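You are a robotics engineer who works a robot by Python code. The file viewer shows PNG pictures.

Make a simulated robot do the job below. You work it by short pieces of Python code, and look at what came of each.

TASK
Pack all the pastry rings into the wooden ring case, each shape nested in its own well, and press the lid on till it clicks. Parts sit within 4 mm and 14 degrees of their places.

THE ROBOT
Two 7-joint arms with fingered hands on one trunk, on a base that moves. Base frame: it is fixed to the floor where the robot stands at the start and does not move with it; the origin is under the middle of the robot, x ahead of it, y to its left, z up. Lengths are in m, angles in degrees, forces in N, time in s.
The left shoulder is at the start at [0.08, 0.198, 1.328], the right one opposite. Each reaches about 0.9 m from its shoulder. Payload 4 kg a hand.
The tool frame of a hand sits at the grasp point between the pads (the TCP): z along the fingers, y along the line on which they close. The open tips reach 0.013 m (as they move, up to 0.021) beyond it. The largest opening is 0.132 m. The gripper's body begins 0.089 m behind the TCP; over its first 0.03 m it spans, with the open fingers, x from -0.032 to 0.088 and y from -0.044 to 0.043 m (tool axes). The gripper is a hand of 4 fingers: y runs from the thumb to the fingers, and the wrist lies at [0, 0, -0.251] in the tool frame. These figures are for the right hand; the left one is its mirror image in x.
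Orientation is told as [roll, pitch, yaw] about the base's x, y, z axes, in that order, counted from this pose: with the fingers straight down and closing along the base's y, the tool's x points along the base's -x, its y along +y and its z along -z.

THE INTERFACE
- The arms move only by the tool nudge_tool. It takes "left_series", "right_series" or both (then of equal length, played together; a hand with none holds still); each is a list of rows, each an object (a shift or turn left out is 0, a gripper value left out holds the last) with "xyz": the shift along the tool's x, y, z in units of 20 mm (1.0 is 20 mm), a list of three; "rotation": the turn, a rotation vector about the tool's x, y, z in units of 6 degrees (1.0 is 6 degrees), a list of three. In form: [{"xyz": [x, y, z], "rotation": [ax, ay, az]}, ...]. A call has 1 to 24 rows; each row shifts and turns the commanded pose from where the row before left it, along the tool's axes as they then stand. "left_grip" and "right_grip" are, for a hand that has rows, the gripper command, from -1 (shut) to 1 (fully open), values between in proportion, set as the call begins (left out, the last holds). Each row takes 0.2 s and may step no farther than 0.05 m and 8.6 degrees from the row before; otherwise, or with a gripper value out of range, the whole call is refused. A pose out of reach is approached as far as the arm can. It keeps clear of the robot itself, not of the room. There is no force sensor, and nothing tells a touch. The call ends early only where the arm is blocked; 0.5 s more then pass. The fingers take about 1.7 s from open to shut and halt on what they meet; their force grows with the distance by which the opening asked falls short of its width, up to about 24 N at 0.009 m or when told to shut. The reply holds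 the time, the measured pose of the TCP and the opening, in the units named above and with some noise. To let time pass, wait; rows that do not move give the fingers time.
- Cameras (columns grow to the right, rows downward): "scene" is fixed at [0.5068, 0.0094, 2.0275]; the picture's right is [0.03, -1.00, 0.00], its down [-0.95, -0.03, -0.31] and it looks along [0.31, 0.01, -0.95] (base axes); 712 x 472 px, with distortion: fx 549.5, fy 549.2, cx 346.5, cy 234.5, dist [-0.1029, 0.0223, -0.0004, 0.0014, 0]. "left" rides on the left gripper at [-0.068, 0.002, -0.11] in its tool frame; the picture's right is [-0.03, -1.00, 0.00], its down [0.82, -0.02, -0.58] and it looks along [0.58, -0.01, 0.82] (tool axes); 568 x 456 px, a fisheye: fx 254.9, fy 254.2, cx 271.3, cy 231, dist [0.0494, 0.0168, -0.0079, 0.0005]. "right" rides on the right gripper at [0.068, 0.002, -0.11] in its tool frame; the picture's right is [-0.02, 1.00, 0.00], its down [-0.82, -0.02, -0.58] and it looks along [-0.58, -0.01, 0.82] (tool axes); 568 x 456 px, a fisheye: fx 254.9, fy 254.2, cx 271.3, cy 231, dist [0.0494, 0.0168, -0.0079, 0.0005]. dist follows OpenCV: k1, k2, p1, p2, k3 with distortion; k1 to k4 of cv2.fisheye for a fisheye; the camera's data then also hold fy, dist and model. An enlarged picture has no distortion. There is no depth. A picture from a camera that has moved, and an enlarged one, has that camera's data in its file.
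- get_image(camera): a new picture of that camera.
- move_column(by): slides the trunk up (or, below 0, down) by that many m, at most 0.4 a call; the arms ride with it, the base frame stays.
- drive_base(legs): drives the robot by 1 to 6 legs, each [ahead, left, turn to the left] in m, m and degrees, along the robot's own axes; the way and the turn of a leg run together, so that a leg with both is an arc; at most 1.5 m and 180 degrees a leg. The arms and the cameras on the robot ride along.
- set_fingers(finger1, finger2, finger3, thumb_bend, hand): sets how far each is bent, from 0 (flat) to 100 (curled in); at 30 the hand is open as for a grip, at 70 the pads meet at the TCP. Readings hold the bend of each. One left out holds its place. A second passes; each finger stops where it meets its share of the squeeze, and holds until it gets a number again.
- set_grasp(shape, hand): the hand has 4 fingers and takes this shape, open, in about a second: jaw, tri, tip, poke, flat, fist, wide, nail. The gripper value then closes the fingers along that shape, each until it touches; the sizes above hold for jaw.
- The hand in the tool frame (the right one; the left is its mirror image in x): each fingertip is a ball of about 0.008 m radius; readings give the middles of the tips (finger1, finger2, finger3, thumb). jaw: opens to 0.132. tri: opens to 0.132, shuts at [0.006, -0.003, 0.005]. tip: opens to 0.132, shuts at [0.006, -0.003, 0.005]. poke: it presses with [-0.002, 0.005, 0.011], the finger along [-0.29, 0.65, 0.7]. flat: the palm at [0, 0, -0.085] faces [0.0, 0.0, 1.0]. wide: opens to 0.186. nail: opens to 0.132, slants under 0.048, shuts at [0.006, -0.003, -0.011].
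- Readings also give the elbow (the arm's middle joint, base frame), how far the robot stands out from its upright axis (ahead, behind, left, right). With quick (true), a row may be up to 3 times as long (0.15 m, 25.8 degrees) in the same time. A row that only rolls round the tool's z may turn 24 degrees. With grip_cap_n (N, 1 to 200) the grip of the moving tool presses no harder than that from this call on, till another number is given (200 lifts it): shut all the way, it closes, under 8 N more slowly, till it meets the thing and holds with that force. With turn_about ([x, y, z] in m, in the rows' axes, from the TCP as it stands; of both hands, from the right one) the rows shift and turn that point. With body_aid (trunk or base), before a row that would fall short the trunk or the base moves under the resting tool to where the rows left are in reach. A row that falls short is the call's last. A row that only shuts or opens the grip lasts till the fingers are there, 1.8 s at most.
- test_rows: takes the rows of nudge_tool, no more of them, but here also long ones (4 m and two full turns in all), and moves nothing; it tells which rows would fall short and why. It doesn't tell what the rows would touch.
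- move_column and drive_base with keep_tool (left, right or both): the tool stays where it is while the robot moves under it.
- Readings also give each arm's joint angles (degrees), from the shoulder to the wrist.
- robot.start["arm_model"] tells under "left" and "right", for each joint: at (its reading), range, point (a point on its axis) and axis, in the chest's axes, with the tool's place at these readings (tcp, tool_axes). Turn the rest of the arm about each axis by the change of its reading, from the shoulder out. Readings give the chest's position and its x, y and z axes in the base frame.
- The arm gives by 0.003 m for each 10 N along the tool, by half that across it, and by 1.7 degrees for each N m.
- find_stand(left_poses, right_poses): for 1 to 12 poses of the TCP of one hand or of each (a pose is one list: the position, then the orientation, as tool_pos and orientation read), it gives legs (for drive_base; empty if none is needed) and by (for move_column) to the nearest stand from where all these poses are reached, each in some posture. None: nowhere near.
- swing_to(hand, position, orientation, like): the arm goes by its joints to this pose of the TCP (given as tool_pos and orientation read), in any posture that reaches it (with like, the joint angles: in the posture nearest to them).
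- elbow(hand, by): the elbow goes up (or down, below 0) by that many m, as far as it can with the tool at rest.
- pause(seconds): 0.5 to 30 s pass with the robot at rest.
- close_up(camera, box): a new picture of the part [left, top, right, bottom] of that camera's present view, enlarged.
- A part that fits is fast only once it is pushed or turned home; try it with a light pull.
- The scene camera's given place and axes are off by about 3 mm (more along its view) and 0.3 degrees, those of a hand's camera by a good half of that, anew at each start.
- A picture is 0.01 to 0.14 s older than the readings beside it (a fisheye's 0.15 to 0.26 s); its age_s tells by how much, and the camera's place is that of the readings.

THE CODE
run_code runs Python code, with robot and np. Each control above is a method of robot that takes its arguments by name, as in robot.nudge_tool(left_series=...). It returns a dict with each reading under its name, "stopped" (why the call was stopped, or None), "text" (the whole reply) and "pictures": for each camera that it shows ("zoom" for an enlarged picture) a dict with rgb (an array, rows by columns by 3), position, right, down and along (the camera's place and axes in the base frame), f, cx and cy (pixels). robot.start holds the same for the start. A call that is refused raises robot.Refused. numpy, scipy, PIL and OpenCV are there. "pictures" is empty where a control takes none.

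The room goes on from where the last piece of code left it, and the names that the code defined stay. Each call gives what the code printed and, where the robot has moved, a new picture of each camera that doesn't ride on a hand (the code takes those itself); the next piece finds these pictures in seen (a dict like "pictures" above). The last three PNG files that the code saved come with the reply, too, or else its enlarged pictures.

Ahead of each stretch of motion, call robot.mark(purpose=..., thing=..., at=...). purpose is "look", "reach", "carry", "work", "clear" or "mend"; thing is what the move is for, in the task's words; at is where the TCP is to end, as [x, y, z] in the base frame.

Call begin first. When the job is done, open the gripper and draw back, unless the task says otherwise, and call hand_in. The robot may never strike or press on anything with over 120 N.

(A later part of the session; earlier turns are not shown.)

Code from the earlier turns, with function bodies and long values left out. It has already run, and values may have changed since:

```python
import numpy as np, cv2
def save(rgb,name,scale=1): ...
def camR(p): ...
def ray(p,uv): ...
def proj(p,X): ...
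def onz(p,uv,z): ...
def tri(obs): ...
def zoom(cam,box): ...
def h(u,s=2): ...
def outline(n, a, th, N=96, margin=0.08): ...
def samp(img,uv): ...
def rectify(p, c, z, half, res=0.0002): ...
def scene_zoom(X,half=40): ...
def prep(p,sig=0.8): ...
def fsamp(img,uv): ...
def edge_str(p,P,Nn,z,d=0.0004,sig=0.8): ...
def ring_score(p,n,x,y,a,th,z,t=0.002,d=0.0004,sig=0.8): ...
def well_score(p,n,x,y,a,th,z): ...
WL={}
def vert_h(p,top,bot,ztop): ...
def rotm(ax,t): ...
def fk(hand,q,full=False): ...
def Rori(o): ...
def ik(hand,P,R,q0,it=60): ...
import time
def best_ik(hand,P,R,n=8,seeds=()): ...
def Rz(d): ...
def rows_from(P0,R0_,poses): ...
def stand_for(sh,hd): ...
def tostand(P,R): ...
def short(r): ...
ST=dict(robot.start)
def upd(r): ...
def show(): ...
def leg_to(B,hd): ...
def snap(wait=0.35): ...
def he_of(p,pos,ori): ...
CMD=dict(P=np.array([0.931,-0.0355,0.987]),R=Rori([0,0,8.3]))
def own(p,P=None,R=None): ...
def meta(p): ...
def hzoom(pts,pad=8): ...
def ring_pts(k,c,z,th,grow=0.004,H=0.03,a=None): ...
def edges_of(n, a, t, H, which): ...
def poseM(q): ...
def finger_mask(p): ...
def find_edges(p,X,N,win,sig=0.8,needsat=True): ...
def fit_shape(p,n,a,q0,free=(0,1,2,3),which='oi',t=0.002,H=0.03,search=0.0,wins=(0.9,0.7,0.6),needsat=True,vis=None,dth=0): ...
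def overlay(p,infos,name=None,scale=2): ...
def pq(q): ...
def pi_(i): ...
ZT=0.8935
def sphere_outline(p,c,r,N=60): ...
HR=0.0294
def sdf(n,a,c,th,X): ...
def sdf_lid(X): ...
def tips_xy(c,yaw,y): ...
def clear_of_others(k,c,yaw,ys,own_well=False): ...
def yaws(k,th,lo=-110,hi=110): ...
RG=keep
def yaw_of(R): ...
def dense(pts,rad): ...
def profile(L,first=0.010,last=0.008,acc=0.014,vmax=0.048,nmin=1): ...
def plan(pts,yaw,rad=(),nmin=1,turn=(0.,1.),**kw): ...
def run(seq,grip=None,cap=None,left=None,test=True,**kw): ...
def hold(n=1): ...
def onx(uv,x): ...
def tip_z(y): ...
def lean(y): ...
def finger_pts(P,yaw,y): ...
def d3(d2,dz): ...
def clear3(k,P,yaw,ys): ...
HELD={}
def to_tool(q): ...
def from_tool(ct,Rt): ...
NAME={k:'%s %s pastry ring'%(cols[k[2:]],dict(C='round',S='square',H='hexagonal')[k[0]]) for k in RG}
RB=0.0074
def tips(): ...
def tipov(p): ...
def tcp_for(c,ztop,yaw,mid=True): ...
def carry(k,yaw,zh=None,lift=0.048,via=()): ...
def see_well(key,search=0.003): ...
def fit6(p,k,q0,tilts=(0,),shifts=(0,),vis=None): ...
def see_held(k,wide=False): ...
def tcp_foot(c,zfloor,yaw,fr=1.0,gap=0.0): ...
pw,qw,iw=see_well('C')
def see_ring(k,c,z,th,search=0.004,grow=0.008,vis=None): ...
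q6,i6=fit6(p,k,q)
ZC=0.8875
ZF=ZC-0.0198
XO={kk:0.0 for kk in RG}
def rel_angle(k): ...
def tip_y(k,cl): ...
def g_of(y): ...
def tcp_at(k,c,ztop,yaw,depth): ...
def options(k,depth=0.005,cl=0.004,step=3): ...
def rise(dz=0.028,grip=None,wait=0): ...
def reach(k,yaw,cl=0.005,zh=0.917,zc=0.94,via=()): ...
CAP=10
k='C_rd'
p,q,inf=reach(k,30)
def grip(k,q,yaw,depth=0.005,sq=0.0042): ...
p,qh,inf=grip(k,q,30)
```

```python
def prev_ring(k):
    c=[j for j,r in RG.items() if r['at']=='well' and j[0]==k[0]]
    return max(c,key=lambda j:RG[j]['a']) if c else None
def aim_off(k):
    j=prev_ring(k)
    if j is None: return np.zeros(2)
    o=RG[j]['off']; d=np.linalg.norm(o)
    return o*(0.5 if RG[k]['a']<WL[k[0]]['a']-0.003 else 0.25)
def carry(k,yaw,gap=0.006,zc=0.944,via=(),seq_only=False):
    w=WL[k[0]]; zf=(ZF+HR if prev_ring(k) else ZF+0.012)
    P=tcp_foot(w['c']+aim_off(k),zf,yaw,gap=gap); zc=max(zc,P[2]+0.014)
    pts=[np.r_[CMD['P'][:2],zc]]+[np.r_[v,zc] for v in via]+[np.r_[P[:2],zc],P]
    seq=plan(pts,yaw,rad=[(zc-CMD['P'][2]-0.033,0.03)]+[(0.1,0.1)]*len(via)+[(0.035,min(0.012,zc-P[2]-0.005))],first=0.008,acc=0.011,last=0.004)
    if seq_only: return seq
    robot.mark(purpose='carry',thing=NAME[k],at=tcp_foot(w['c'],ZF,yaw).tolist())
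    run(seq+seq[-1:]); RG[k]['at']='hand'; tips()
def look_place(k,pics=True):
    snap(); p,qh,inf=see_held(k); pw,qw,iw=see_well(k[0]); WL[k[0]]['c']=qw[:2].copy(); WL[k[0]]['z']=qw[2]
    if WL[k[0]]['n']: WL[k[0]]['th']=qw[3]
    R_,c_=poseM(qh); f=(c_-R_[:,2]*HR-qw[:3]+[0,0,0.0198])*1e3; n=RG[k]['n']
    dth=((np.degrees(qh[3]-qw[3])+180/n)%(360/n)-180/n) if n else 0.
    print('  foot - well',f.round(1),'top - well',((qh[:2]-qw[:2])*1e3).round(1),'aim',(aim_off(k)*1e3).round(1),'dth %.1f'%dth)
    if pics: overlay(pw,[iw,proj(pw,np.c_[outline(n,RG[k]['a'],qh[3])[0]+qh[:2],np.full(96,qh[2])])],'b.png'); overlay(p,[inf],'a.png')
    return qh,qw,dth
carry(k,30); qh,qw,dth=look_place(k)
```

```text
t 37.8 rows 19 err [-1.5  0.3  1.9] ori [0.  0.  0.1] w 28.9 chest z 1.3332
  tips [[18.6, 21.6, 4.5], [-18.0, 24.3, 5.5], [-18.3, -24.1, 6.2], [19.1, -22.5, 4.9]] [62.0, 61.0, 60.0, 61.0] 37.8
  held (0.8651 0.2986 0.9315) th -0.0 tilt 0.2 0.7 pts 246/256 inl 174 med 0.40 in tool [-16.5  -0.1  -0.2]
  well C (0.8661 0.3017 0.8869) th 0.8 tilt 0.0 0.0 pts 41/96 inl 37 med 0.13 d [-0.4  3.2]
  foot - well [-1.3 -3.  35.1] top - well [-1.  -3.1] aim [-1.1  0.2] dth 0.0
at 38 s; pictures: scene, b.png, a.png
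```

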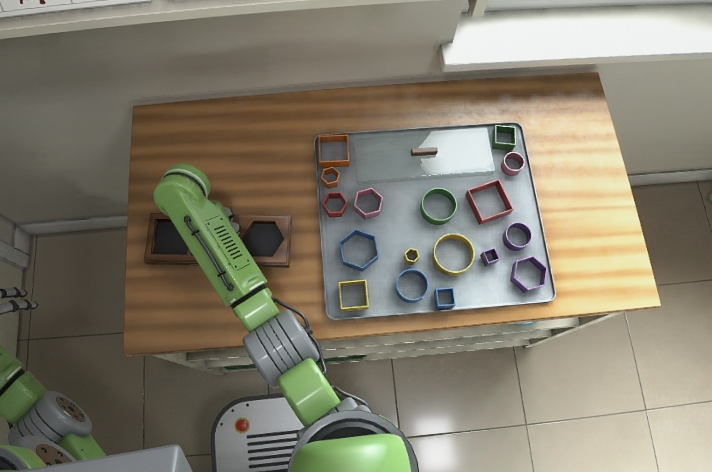

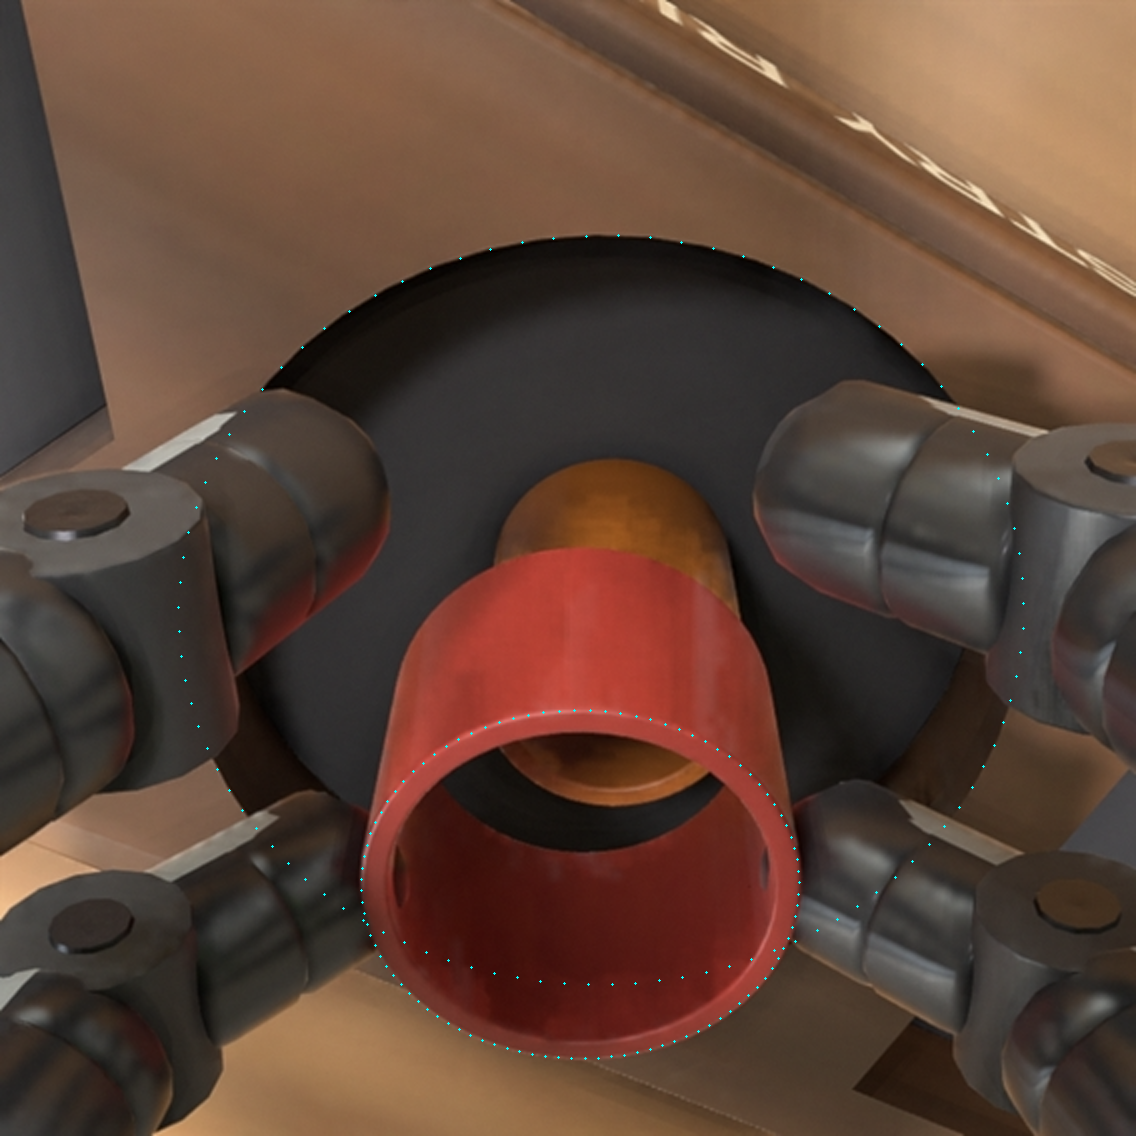

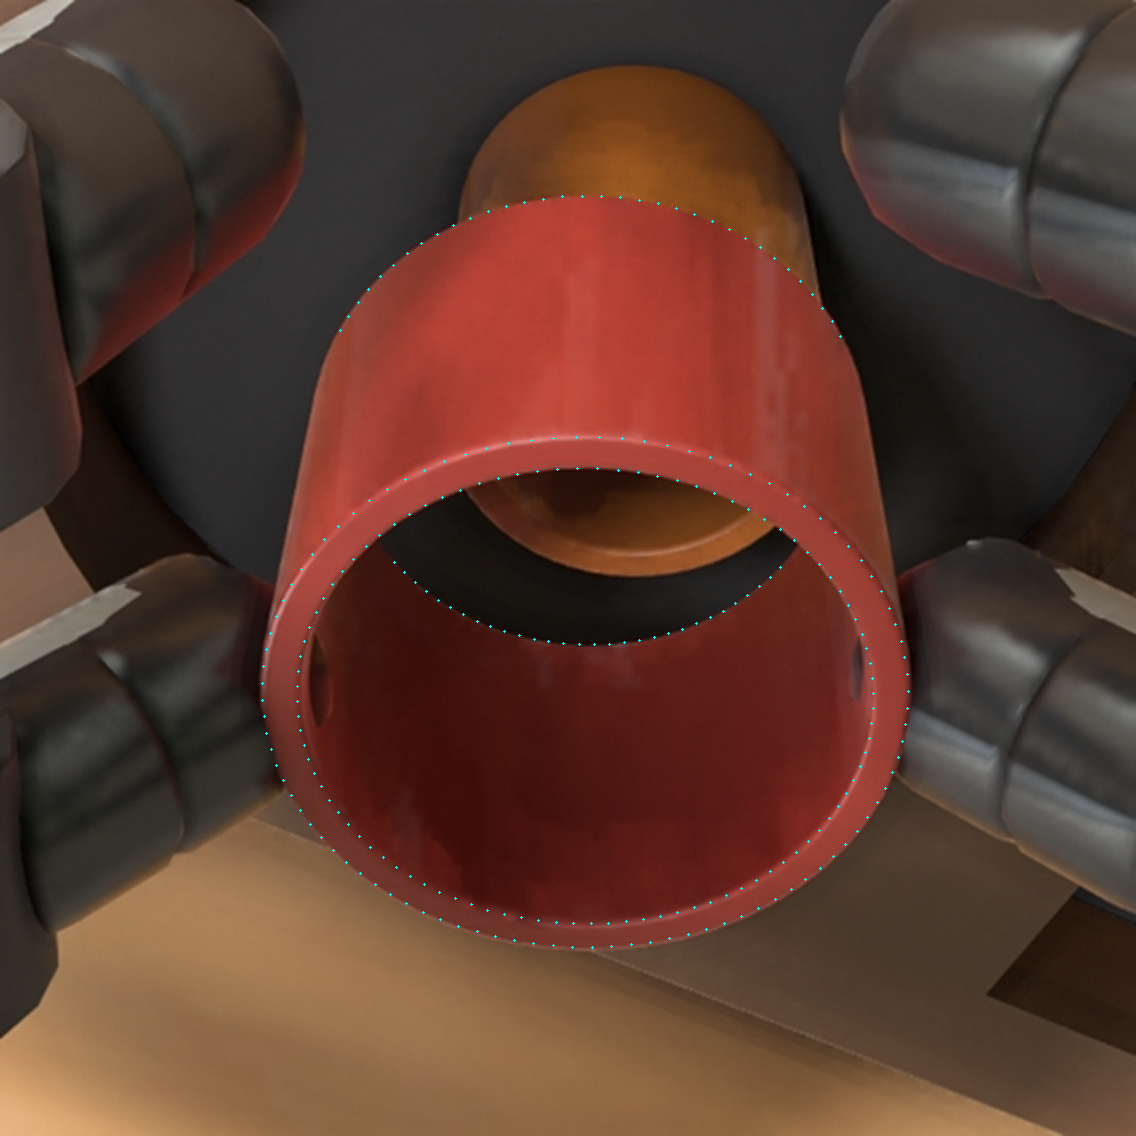

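```python
def lowest(k,c,yaw,yrel,margin=1.2):
    global ZC,ZF
    ZC=WL[k[0]]['z']; ZF=ZC-0.0198
    P=tcp_foot(c,ZF,yaw,fr=0.6,gap=0.0008); z0=P[2]; yc=tip_y(k,0)
    while clear3(k,P,yaw,[yc-0.004,yc,yrel])[0]<margin and P[2]<z0+0.012: P[2]+=0.0002
    return P,P[2]-z0+0.0008
def lower(k,dth=0.,bias=(0,0),yrel=None):
    w=WL[k[0]]; yaw=CMD['yaw']-dth; yrel=yrel or tip_y(k,0.003)
    P,drop=lowest(k,w['c']+aim_off(k)+bias,yaw,yrel); print('  move',((P-CMD['P'])*1e3).round(1),'drop %.1f'%(drop*1e3),clear3(k,P,yaw,[yrel]))
    robot.mark(purpose='carry',thing=NAME[k],at=P.tolist())
    lat=np.linalg.norm((P-CMD['P'])[:2]); P1=np.r_[P[:2],CMD['P'][2]-(0.002 if lat>0.0015 else 0.004)]
    n=int(np.ceil((P1[2]-P[2])/0.010)); f=profile(P1[2]-P[2],first=0.006,last=0.005,acc=0.004,vmax=0.011)
    run([(P1,yaw)]+[(P1+(P-P1)*s,yaw) for s in f])
lower(k,bias=(0,-0.0012)); qh,qw,dth=look_place(k)
```

```text
move [  0.1   2.  -30.9] drop 4.0 (np.float64(1.2), 'case')
  t 39.3 rows 5 err [-0.3  3.4  1.8] ori [0.  0.  0.1] w 28.9 chest z 1.3333
  held (0.8646 0.3007 0.9014) th -0.0 tilt 0.1 0.3 pts 220/256 inl 140 med 0.53 in tool [-16.    0.2  -0.9]
  well C (0.8655 0.2999 0.8877) th 0.8 tilt 0.0 0.0 pts 61/96 inl 53 med 0.13 d [-0.5 -1.9]
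  foot - well [-1.1  0.8  4.1] top - well [-1.   0.8] aim [-1.1  0.2] dth 0.0
at 39 s; pictures: scene, b.png, a.png
```

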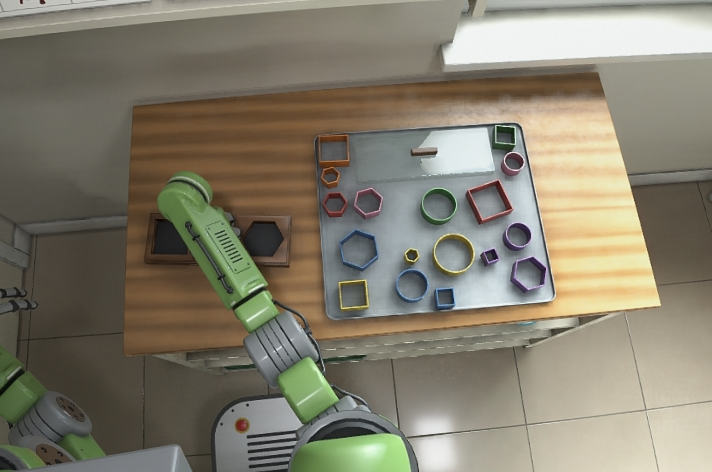

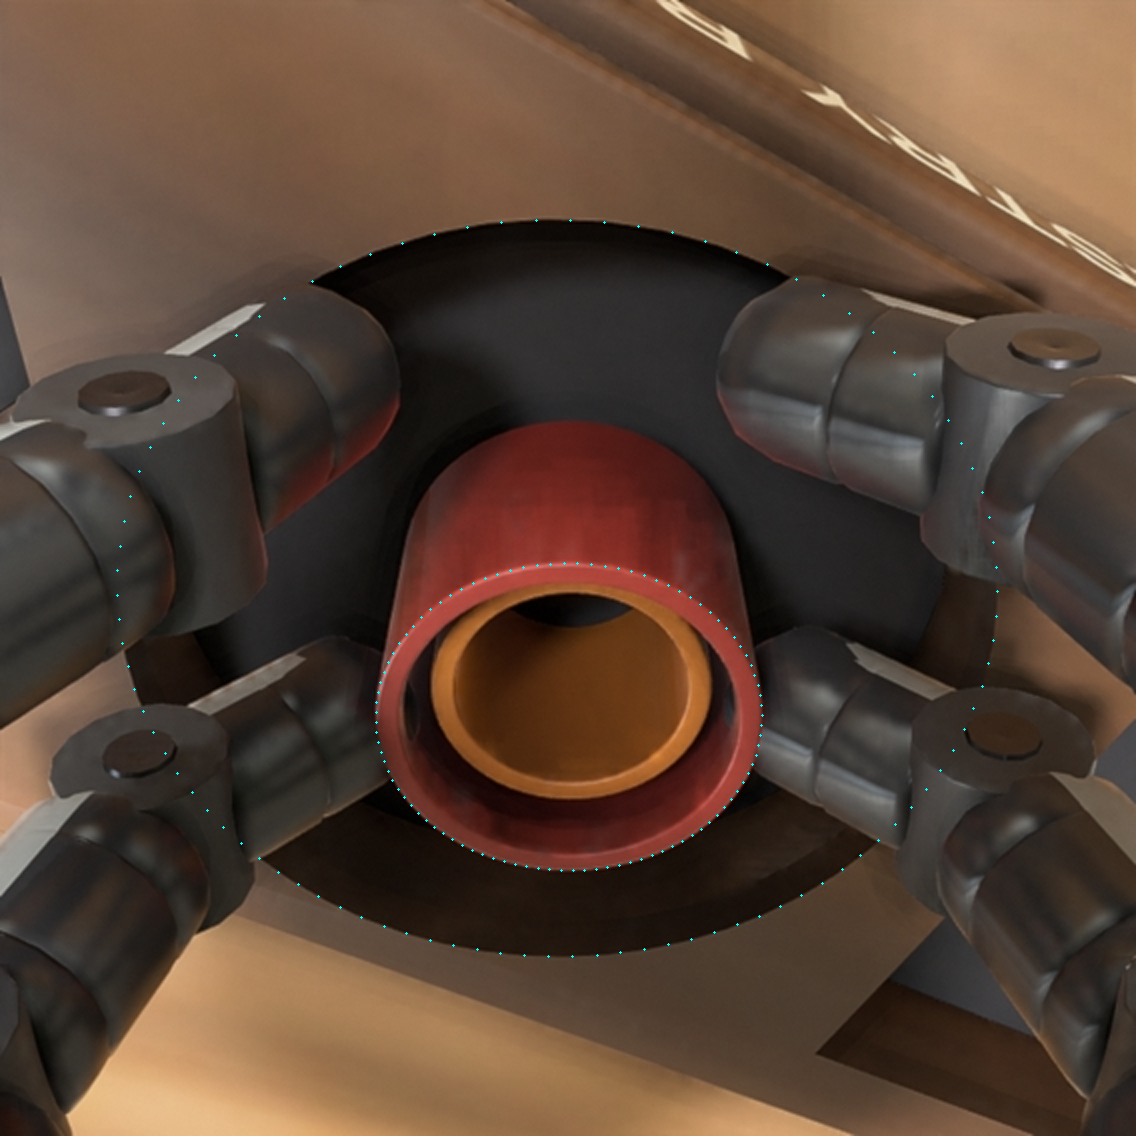

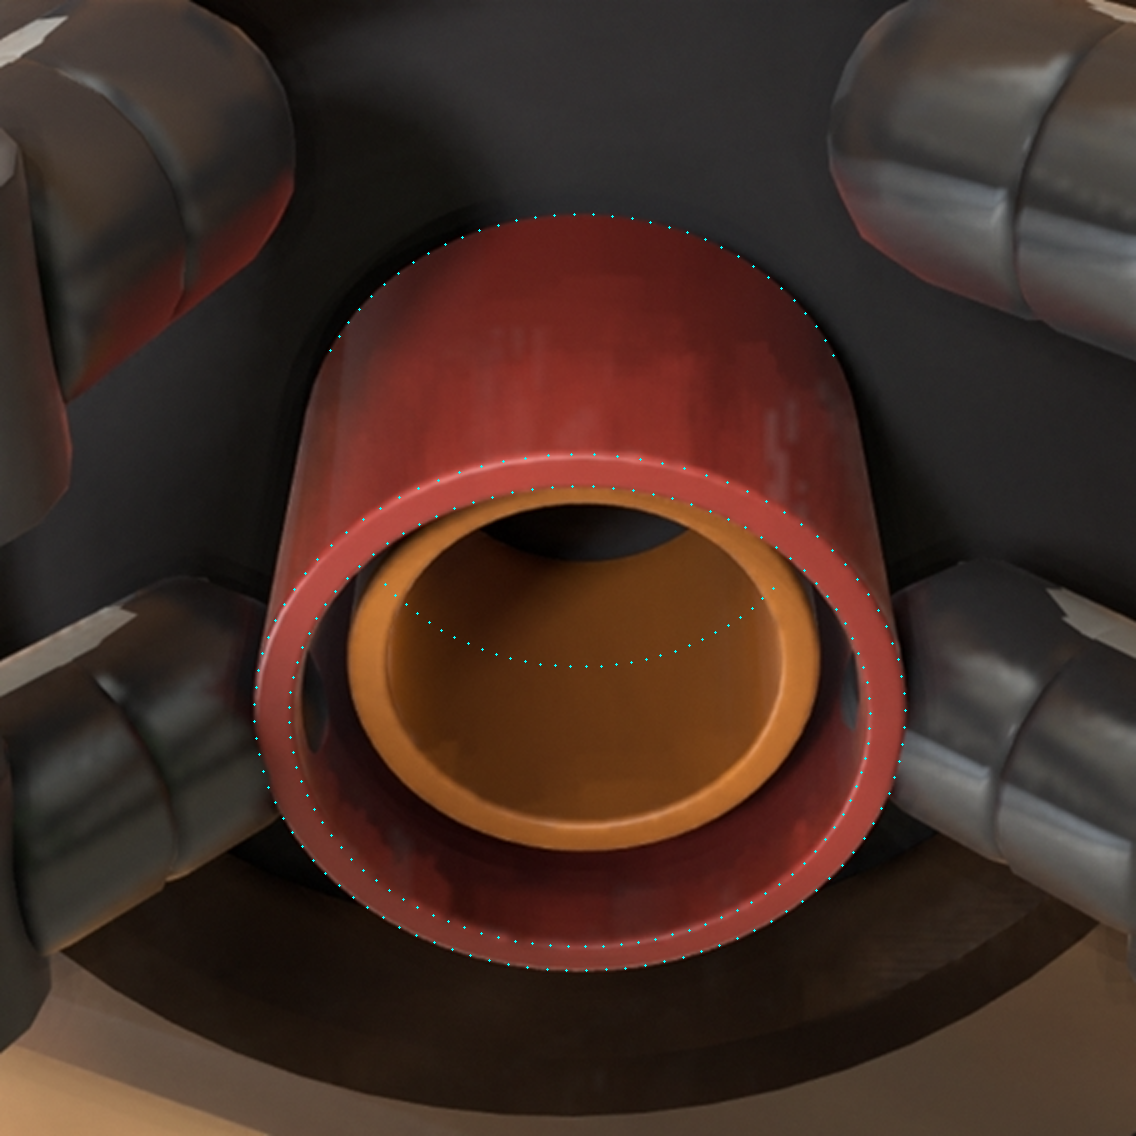

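```python
def release(k,yrel=None):
    yrel=yrel or tip_y(k,0.004)
    robot.mark(purpose='clear',thing=NAME[k],at=CMD['P'].tolist())
    q0=from_tool(*HELD['pose'])
    run(hold(1),grip=g_of(yrel),test=False); tips()
    snap(); pw,qw,iw=see_well(k[0]); WL[k[0]]['c']=qw[:2].copy(); infs=[iw]
    RG[k].update(at='well',off=q0[:2]-qw[:2],th=q0[3])
    for j in sorted([j for j,r in RG.items() if r['at']=='well' and j[0]==k[0]],key=lambda j:RG[j]['a']):
        r=RG[j]; n=r['n']; best=None
        for dx,dy in [(0,0)]+([(.0015,0),(-.0015,0),(0,.0015),(0,-.0015)] if j==k else []):
            q,inf=fit_shape(pw,n,r['a'],[*(qw[:2]+r['off']+[dx,dy]),qw[2]+0.0096,r['th']],H=HR,wins=(0.9,0.9,0.7,0.6))
            if best is None or inf['inl']>best[1]['inl']: best=(q,inf)
        q,inf=best; infs.append(inf)
        r.update(c=q[:2].copy(),z=q[2],th=q[3],off=q[:2]-qw[:2])
        print('   ',j,'off',(r['off']*1e3).round(1),'above case %.1f'%((q[2]-qw[2])*1e3),'dth %.1f'%(((np.degrees(q[3]-qw[3])+180/n)%(360/n)-180/n) if n else 0),pi_(inf))
    overlay(pw,infs,'b.png')
release(k)
for kk in ('H_ye',): options(kk)
for xo in (0,0.018,-0.018): XO['H_or']=xo; options('H_or')
XO['H_or']=0
```

```text
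t 40.4 rows 1 err [0.1 3.1 2. ] ori [0.1 0.1 0.1] w 46.4 chest z 1.3333
  tips [[18.4, 34.6, 5.2], [-17.9, 24.1, 3.2], [-18.0, -24.4, 2.8], [19.0, -33.1, 5.3]] [55.0, 61.0, 61.0, 55.0] 40.4
  well C (0.8655 0.3000 0.8868) th 0.8 tilt 0.0 0.0 pts 65/96 inl 60 med 0.11 d [-0.   0.1]
    C_or off [-1.5  0.7] above case 8.5 dth 0.0 pts 164/192 inl 107 med 0.63
    C_rd off [-0.2  1.7] above case 8.0 dth 0.0 pts 84/192 inl 54 med 0.75
H_ye xo 0.018 y contact 21.3 open 25.3 [(-102, -4.8, 'C_bl'), (-42, -5.5, 'C_ye'), (18, 9.0, 'C_ye'), (78, -4.8, 'C_bl')]
H_or xo 0 y contact 19.9 open 24.5 [(-103, -6.0, 'S_or'), (-43, -6.7, 'S_or'), (17, 2.0, 'S_or'), (77, -6.0, 'S_or')]
H_or xo 0.018 y contact 26.3 open 30.3 [(-73, -11.3, 'S_or'), (-13, -12.4, 'S_or'), (47, -12.4, 'S_or'), (107, -6.4, 'S_or')]
H_or xo -0.018 y contact 26.3 open 30.3 [(-73, -6.4, 'S_or'), (-13, -8.9, 'H_rd'), (47, -11.9, 'H_rd'), (107, -11.3, 'S_or')]
at 40 s; pictures: scene, b.png
```

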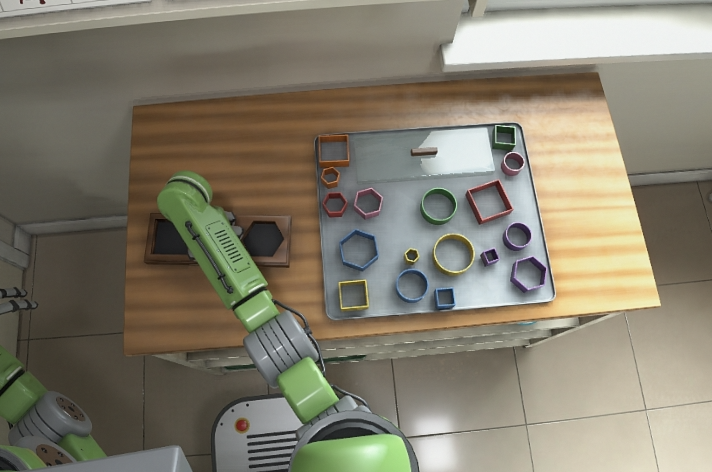

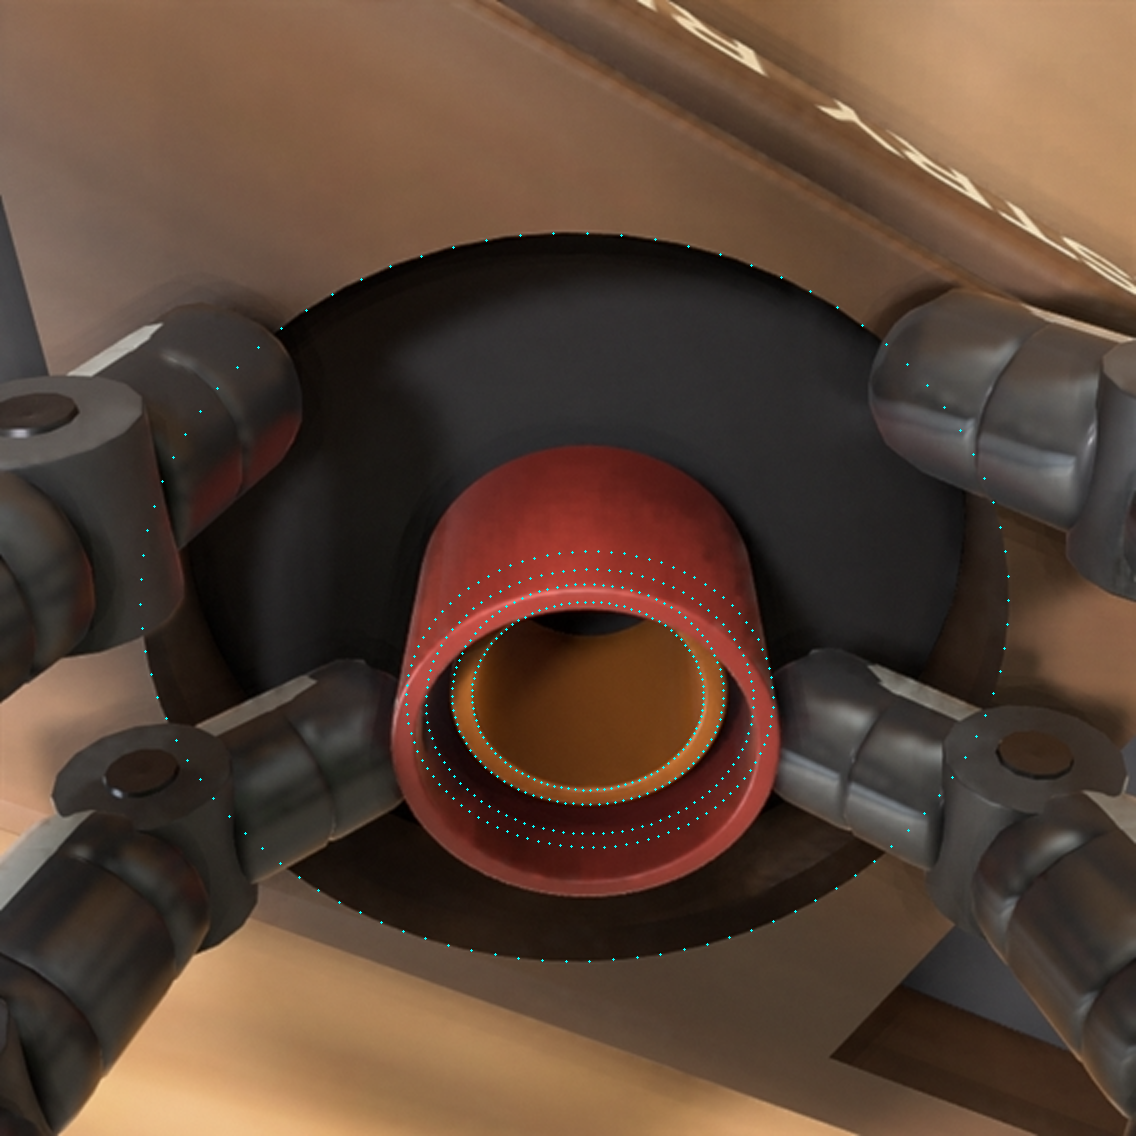

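```python
def check_well(k,q0=None):
    snap(0); pw,qw,iw=see_well(k[0]); WL[k[0]]['c']=qw[:2].copy(); infs=[iw]
    if q0 is not None: RG[k].update(at='well',off=q0[:2]-qw[:2],th=q0[3])
    for j in sorted([j for j,r in RG.items() if r['at']=='well' and j[0]==k[0]],key=lambda j:RG[j]['a']):
        r=RG[j]; n=r['n']; best=None
        for d in [(0,0,0)]+([(.0015,0,0),(-.0015,0,0),(0,.0015,0),(0,-.0015,0),(0,0,.002),(0,0,.004)] if j==k else []):
            q,inf=fit_shape(pw,n,r['a'],[*(np.r_[qw[:2]+r['off'],qw[2]+0.0094]+d),r['th']],H=HR,wins=(0.9,0.9,0.7,0.6))
            if best is None or inf['inl']>best[1]['inl']: best=(q,inf)
        q,inf=best; infs.append(inf)
        r.update(c=q[:2].copy(),z=q[2],th=q[3],off=q[:2]-qw[:2])
        print('   ',j,'off',(r['off']*1e3).round(1),'above case %.1f'%((q[2]-qw[2])*1e3),'dth %.1f'%(((np.degrees(q[3]-qw[3])+180/n)%(360/n)-180/n) if n else 0),pi_(inf))
    overlay(pw,infs,'b.png')
RG['C_or']['off']=np.array([-0.002,0.0005])
upd(robot.pause(seconds=0.6)); tips(); print(ST['right_width'])
check_well(k,from_tool(*HELD['pose']))
```

```text
tips [[18.1, 33.2, 5.2], [-18.2, 25.5, 3.8], [-18.0, -24.2, 3.1], [18.9, -30.6, 4.8]] [55.0, 60.0, 60.0, 56.0] 41.0
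0.0441
  well C (0.8659 0.2993 0.8863) th 0.8 tilt 0.0 0.0 pts 65/96 inl 61 med 0.13 d [ 0.3 -0.7]
    C_or off [-1.7  0.6] above case 8.7 dth 0.0 pts 161/192 inl 103 med 0.65
    C_rd off [-2.2  0.7] above case 10.3 dth 0.0 pts 81/192 inl 55 med 0.64
at 41 s; pictures: scene, b.png
```

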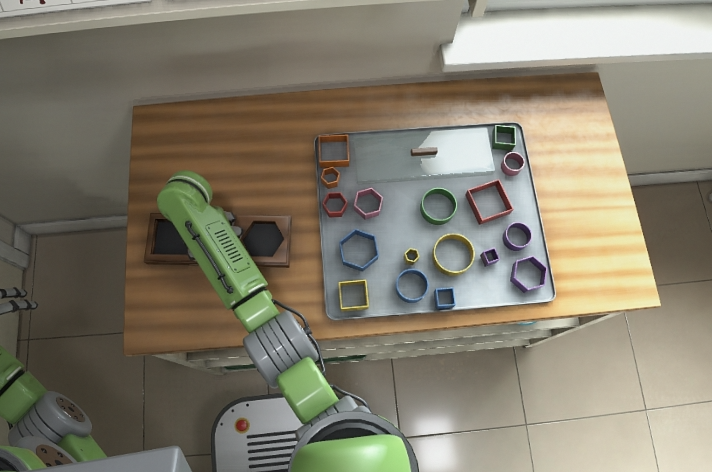

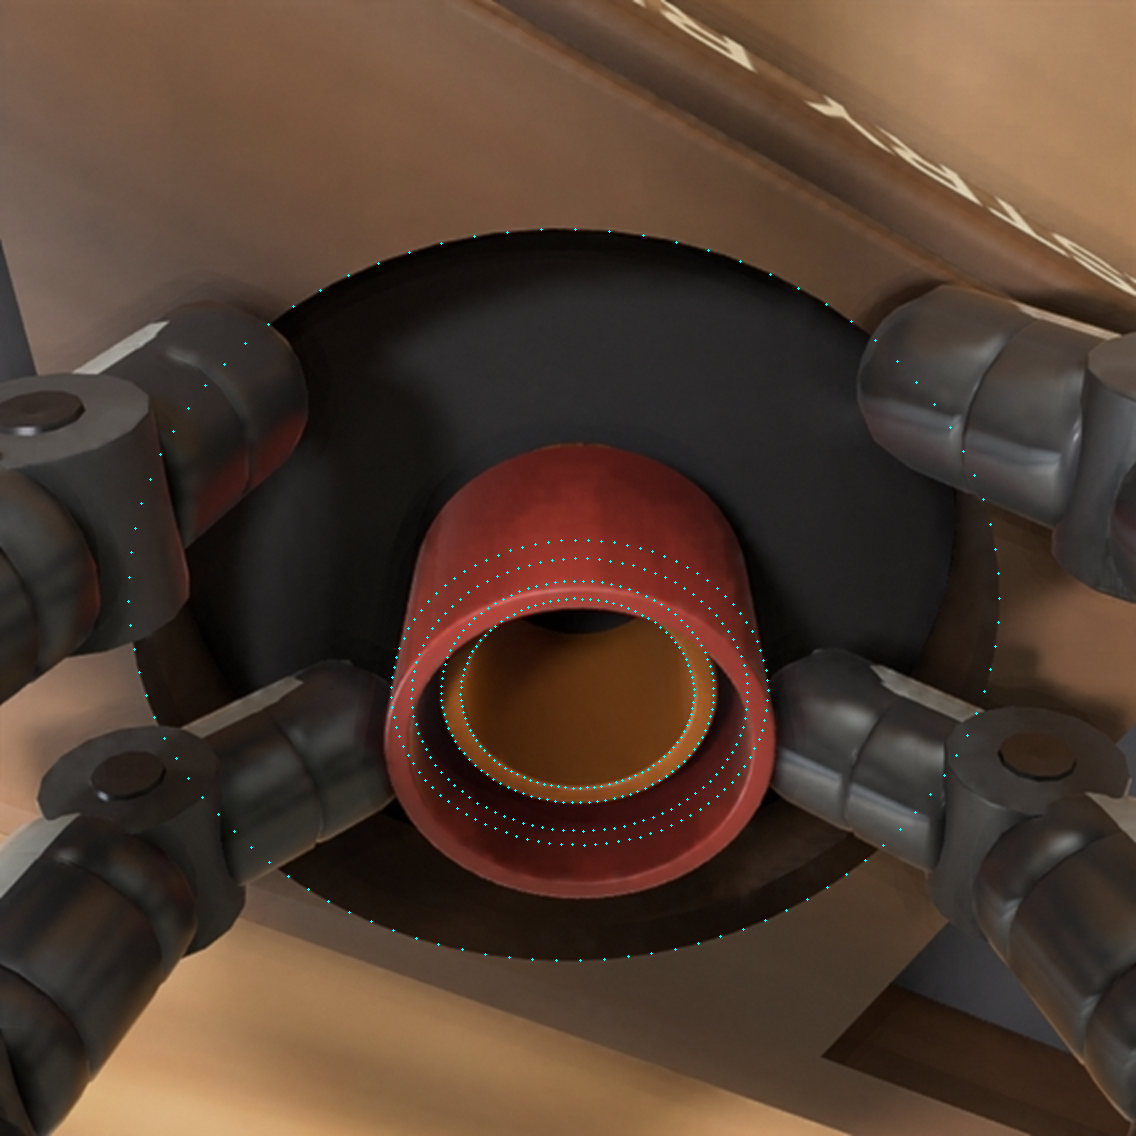

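```python
print(clear3(k,CMD['P'],30,[0.033,0.037,0.042]))
run(hold(1),grip=g_of(0.037),test=False); tips()
RG['C_or']['off']=np.array([-0.002,0.0005]); time.sleep(0.4)
check_well(k,from_tool(*HELD['pose']))
```

```text
(np.float64(1.2), 'case')
  t 42.0 rows 1 err [0.3 3.3 1.9] ori [0.1 0.1 0.1] w 57.8 chest z 1.3334
  tips [[17.8, 37.7, 4.7], [-17.6, 36.2, 4.5], [-18.2, -37.6, 5.6], [18.8, -37.4, 5.1]] [52.0, 53.0, 53.0, 53.0] 42.0
  well C (0.8652 0.3001 0.8867) th 0.8 tilt 0.0 0.0 pts 77/96 inl 70 med 0.14 d [-0.7  0.9]
    C_or off [-2.5  0.4] above case 9.7 dth 0.0 pts 192/192 inl 148 med 0.51
    C_rd off [-1.3  2.4] above case 10.0 dth 0.0 pts 181/192 inl 127 med 0.58
at 42 s; pictures: scene, b.png
```

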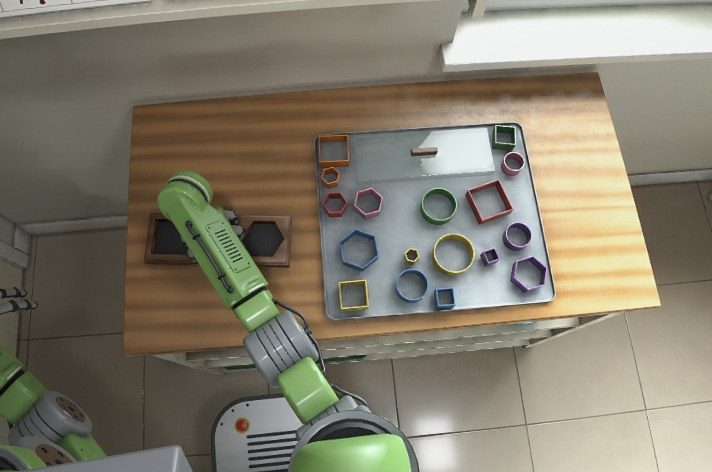

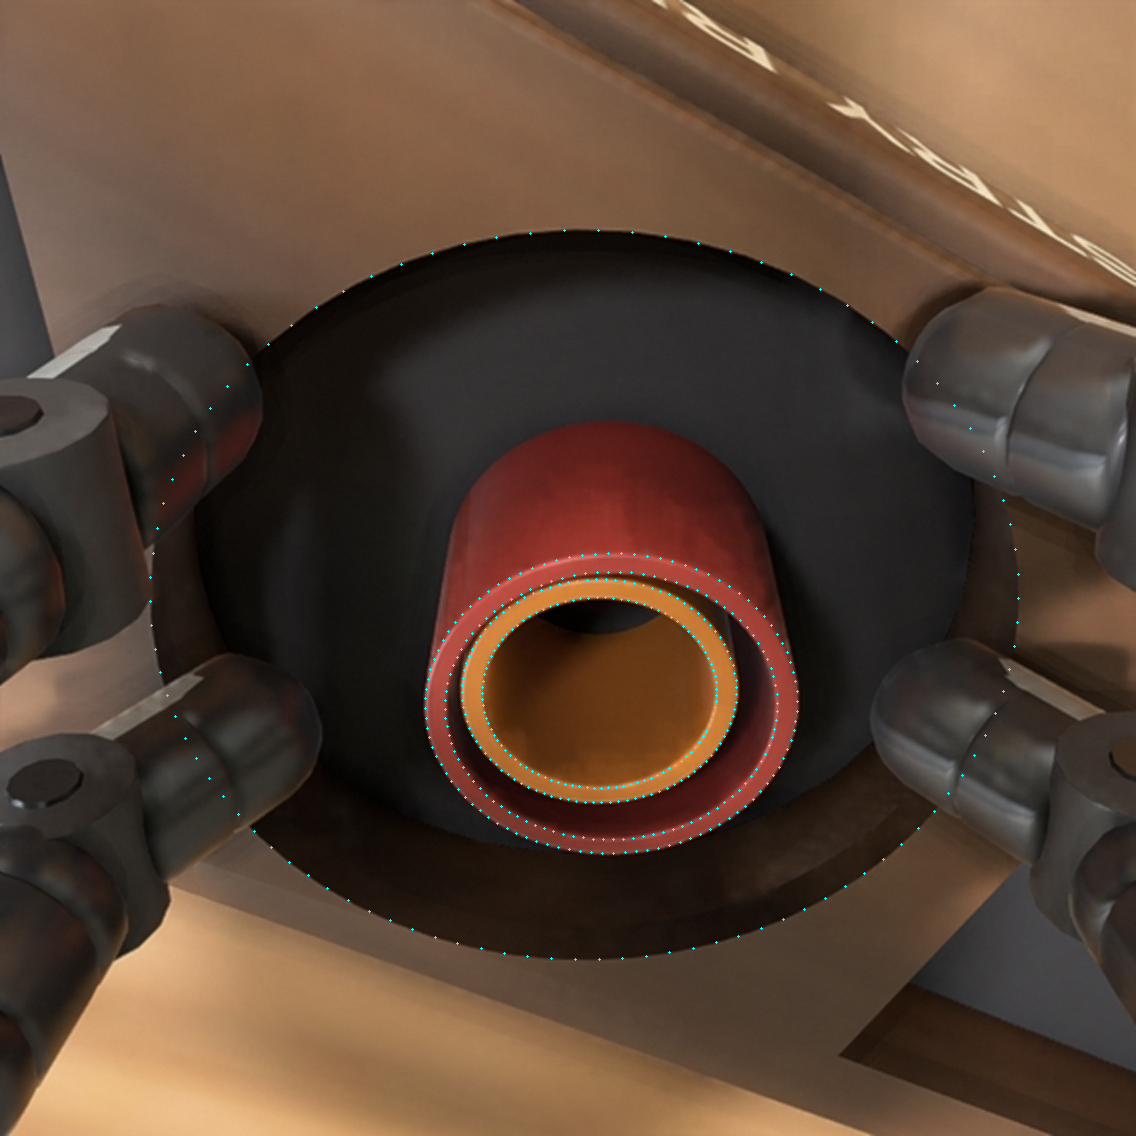

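```python
CAP=8
rise(0.022)
k='H_ye'; yaw=np.degrees(RG[k]['th'])+30
p,q,inf=reach(k,yaw); tips(); overlay(p,[inf]+tipov(p),'a.png')
```

```text
t 42.8 rows 3 err [0.2 3.2 0.3] ori [ 0.  -0.1  0.1] w 58.1 chest z 1.3329
  t 46.3 rows 14 err [0.1 3.9 2.1] ori [ 0.3  0.2 -0. ] w 35.8 chest z 1.3327
  ring H_ye (0.8389 -0.1269 0.8916) th -12.4 tilt 0.0 0.0 pts 192/192 inl 174 med 0.30 d [0.9 1. ]
  tips [[18.2, 25.1, 4.7], [-18.1, 25.7, 5.3], [-17.8, -25.5, 4.8], [18.9, -25.9, 5.0]] [59.0, 59.0, 59.0, 59.0] 46.3
at 46 s; pictures: scene, a.png
```

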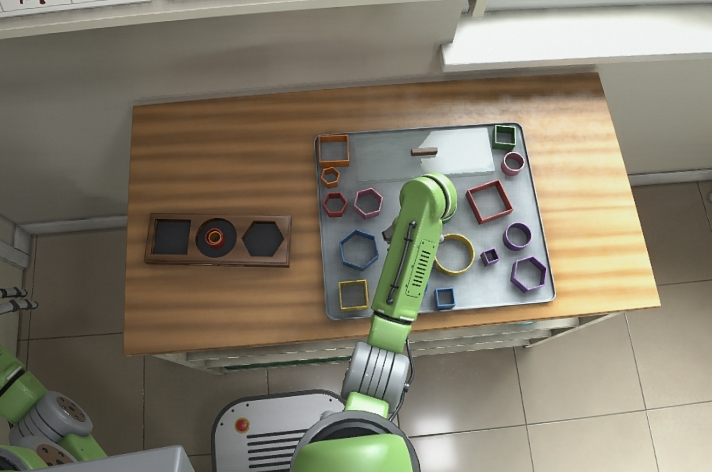

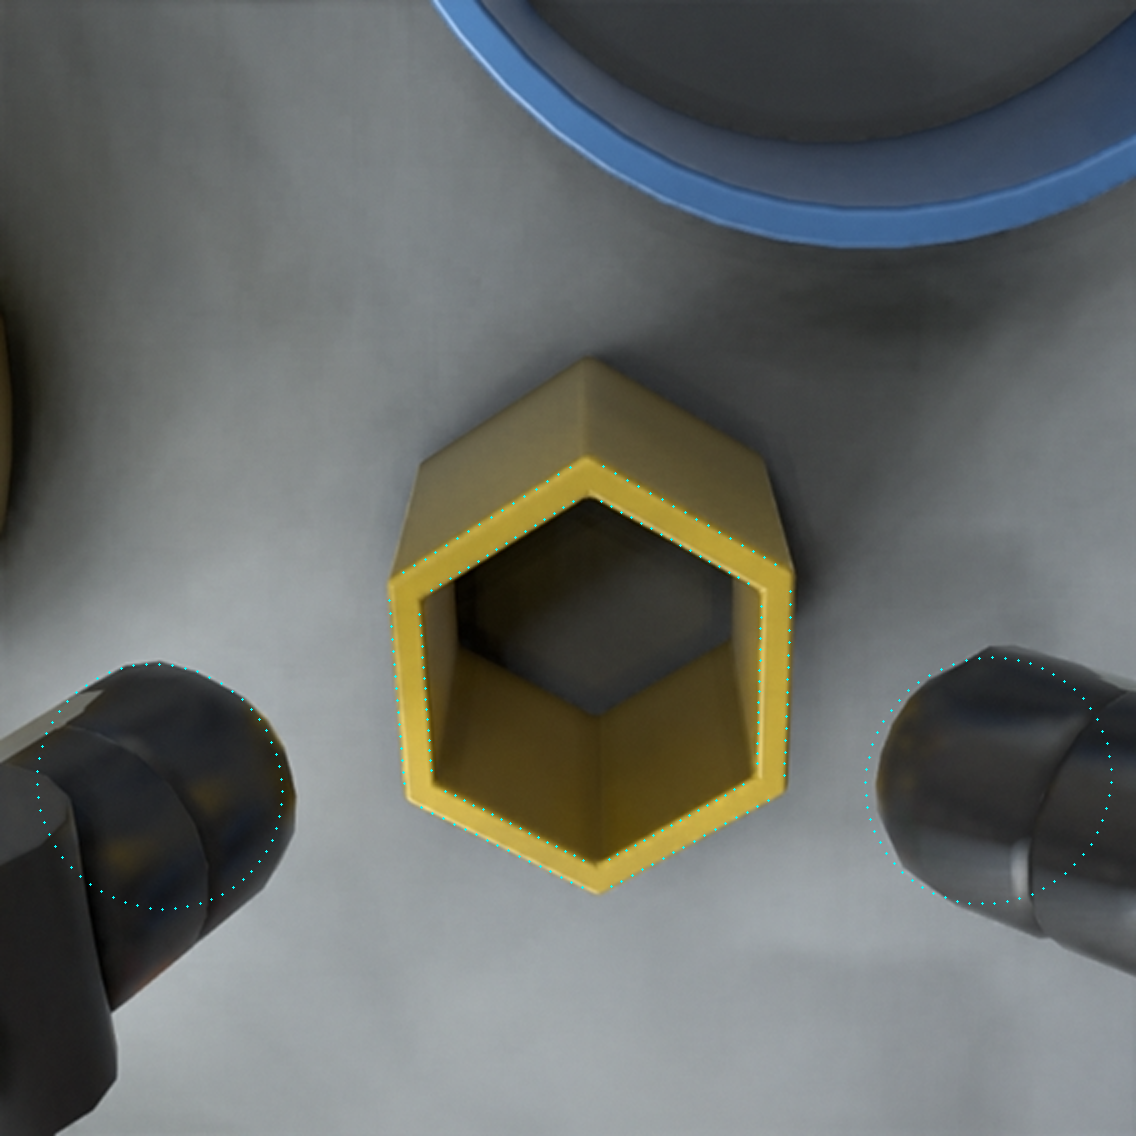

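```python
def place_yaw(k,near):
    ct,Rt=HELD['pose']; n=RG[k]['n']
    if n==0: return near
    rel=np.degrees(from_tool(ct,Rt)[3])-CMD['yaw']; y=np.degrees(WL[k[0]]['th'])-rel; s=360/n
    return y+round((near-y)/s)*s
p,qh,inf=grip(k,q+[0,-0.0005,0,0,0,0],np.degrees(q[3])+30,depth=0.004); overlay(p,[inf]+tipov(p),'c.png')
assert inf['inl']>120 and abs(HELD['pose'][0][1])<0.003
carry(k,place_yaw(k,30),zc=0.94); qh,qw,dth=look_place(k)
```

```text
clearance (np.float64(9.7), 'C_ye')
  t 47.4 rows 4 err [-0.5  4.2  1.2] ori [0.3 0.2 0. ] w 35.8 chest z 1.3327
  t 48.7 rows 1 err [-0.5  4.2  1.3] ori [0.3 0.2 0. ] w 22.3 chest z 1.3327
  tips [[18.4, 20.1, 5.1], [-18.0, 7.6, 0.7], [-18.3, -8.3, 0.7], [19.3, -19.5, 4.6]] [63.0, 71.0, 71.0, 62.0] 48.7
  want y 21.3
  held (0.8384 -0.1272 0.8936) th -12.6 tilt 0.3 0.2 pts 256/256 inl 221 med 0.22 in tool [18.4  0.4 -1. ]
  t 52.5 rows 14 err [-0.2  2.2  1.1] ori [ 0.2  0.1 -0.1] w 22.2 chest z 1.33
  tips [[18.4, 20.1, 5.1], [-18.0, 7.6, 0.7], [-18.3, -8.3, 0.7], [19.3, -19.5, 4.6]] [63.0, 71.0, 71.0, 62.0] 52.5
  held (0.8674 0.1960 0.9145) th 0.8 tilt -0.1 0.3 pts 256/256 inl 181 med 0.21 in tool [18.2  0.4 -0.9]
  well H (0.8667 0.1976 0.8872) th 1.0 tilt 0.0 0.0 pts 78/96 inl 78 med 0.12 d [-0.4  1.5]
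  foot - well [ 0.5 -1.6 17.7] top - well [ 0.7 -1.6] aim [0. 0.] dth -0.2
at 53 s; pictures: scene, c.png, b.png, a.png
```

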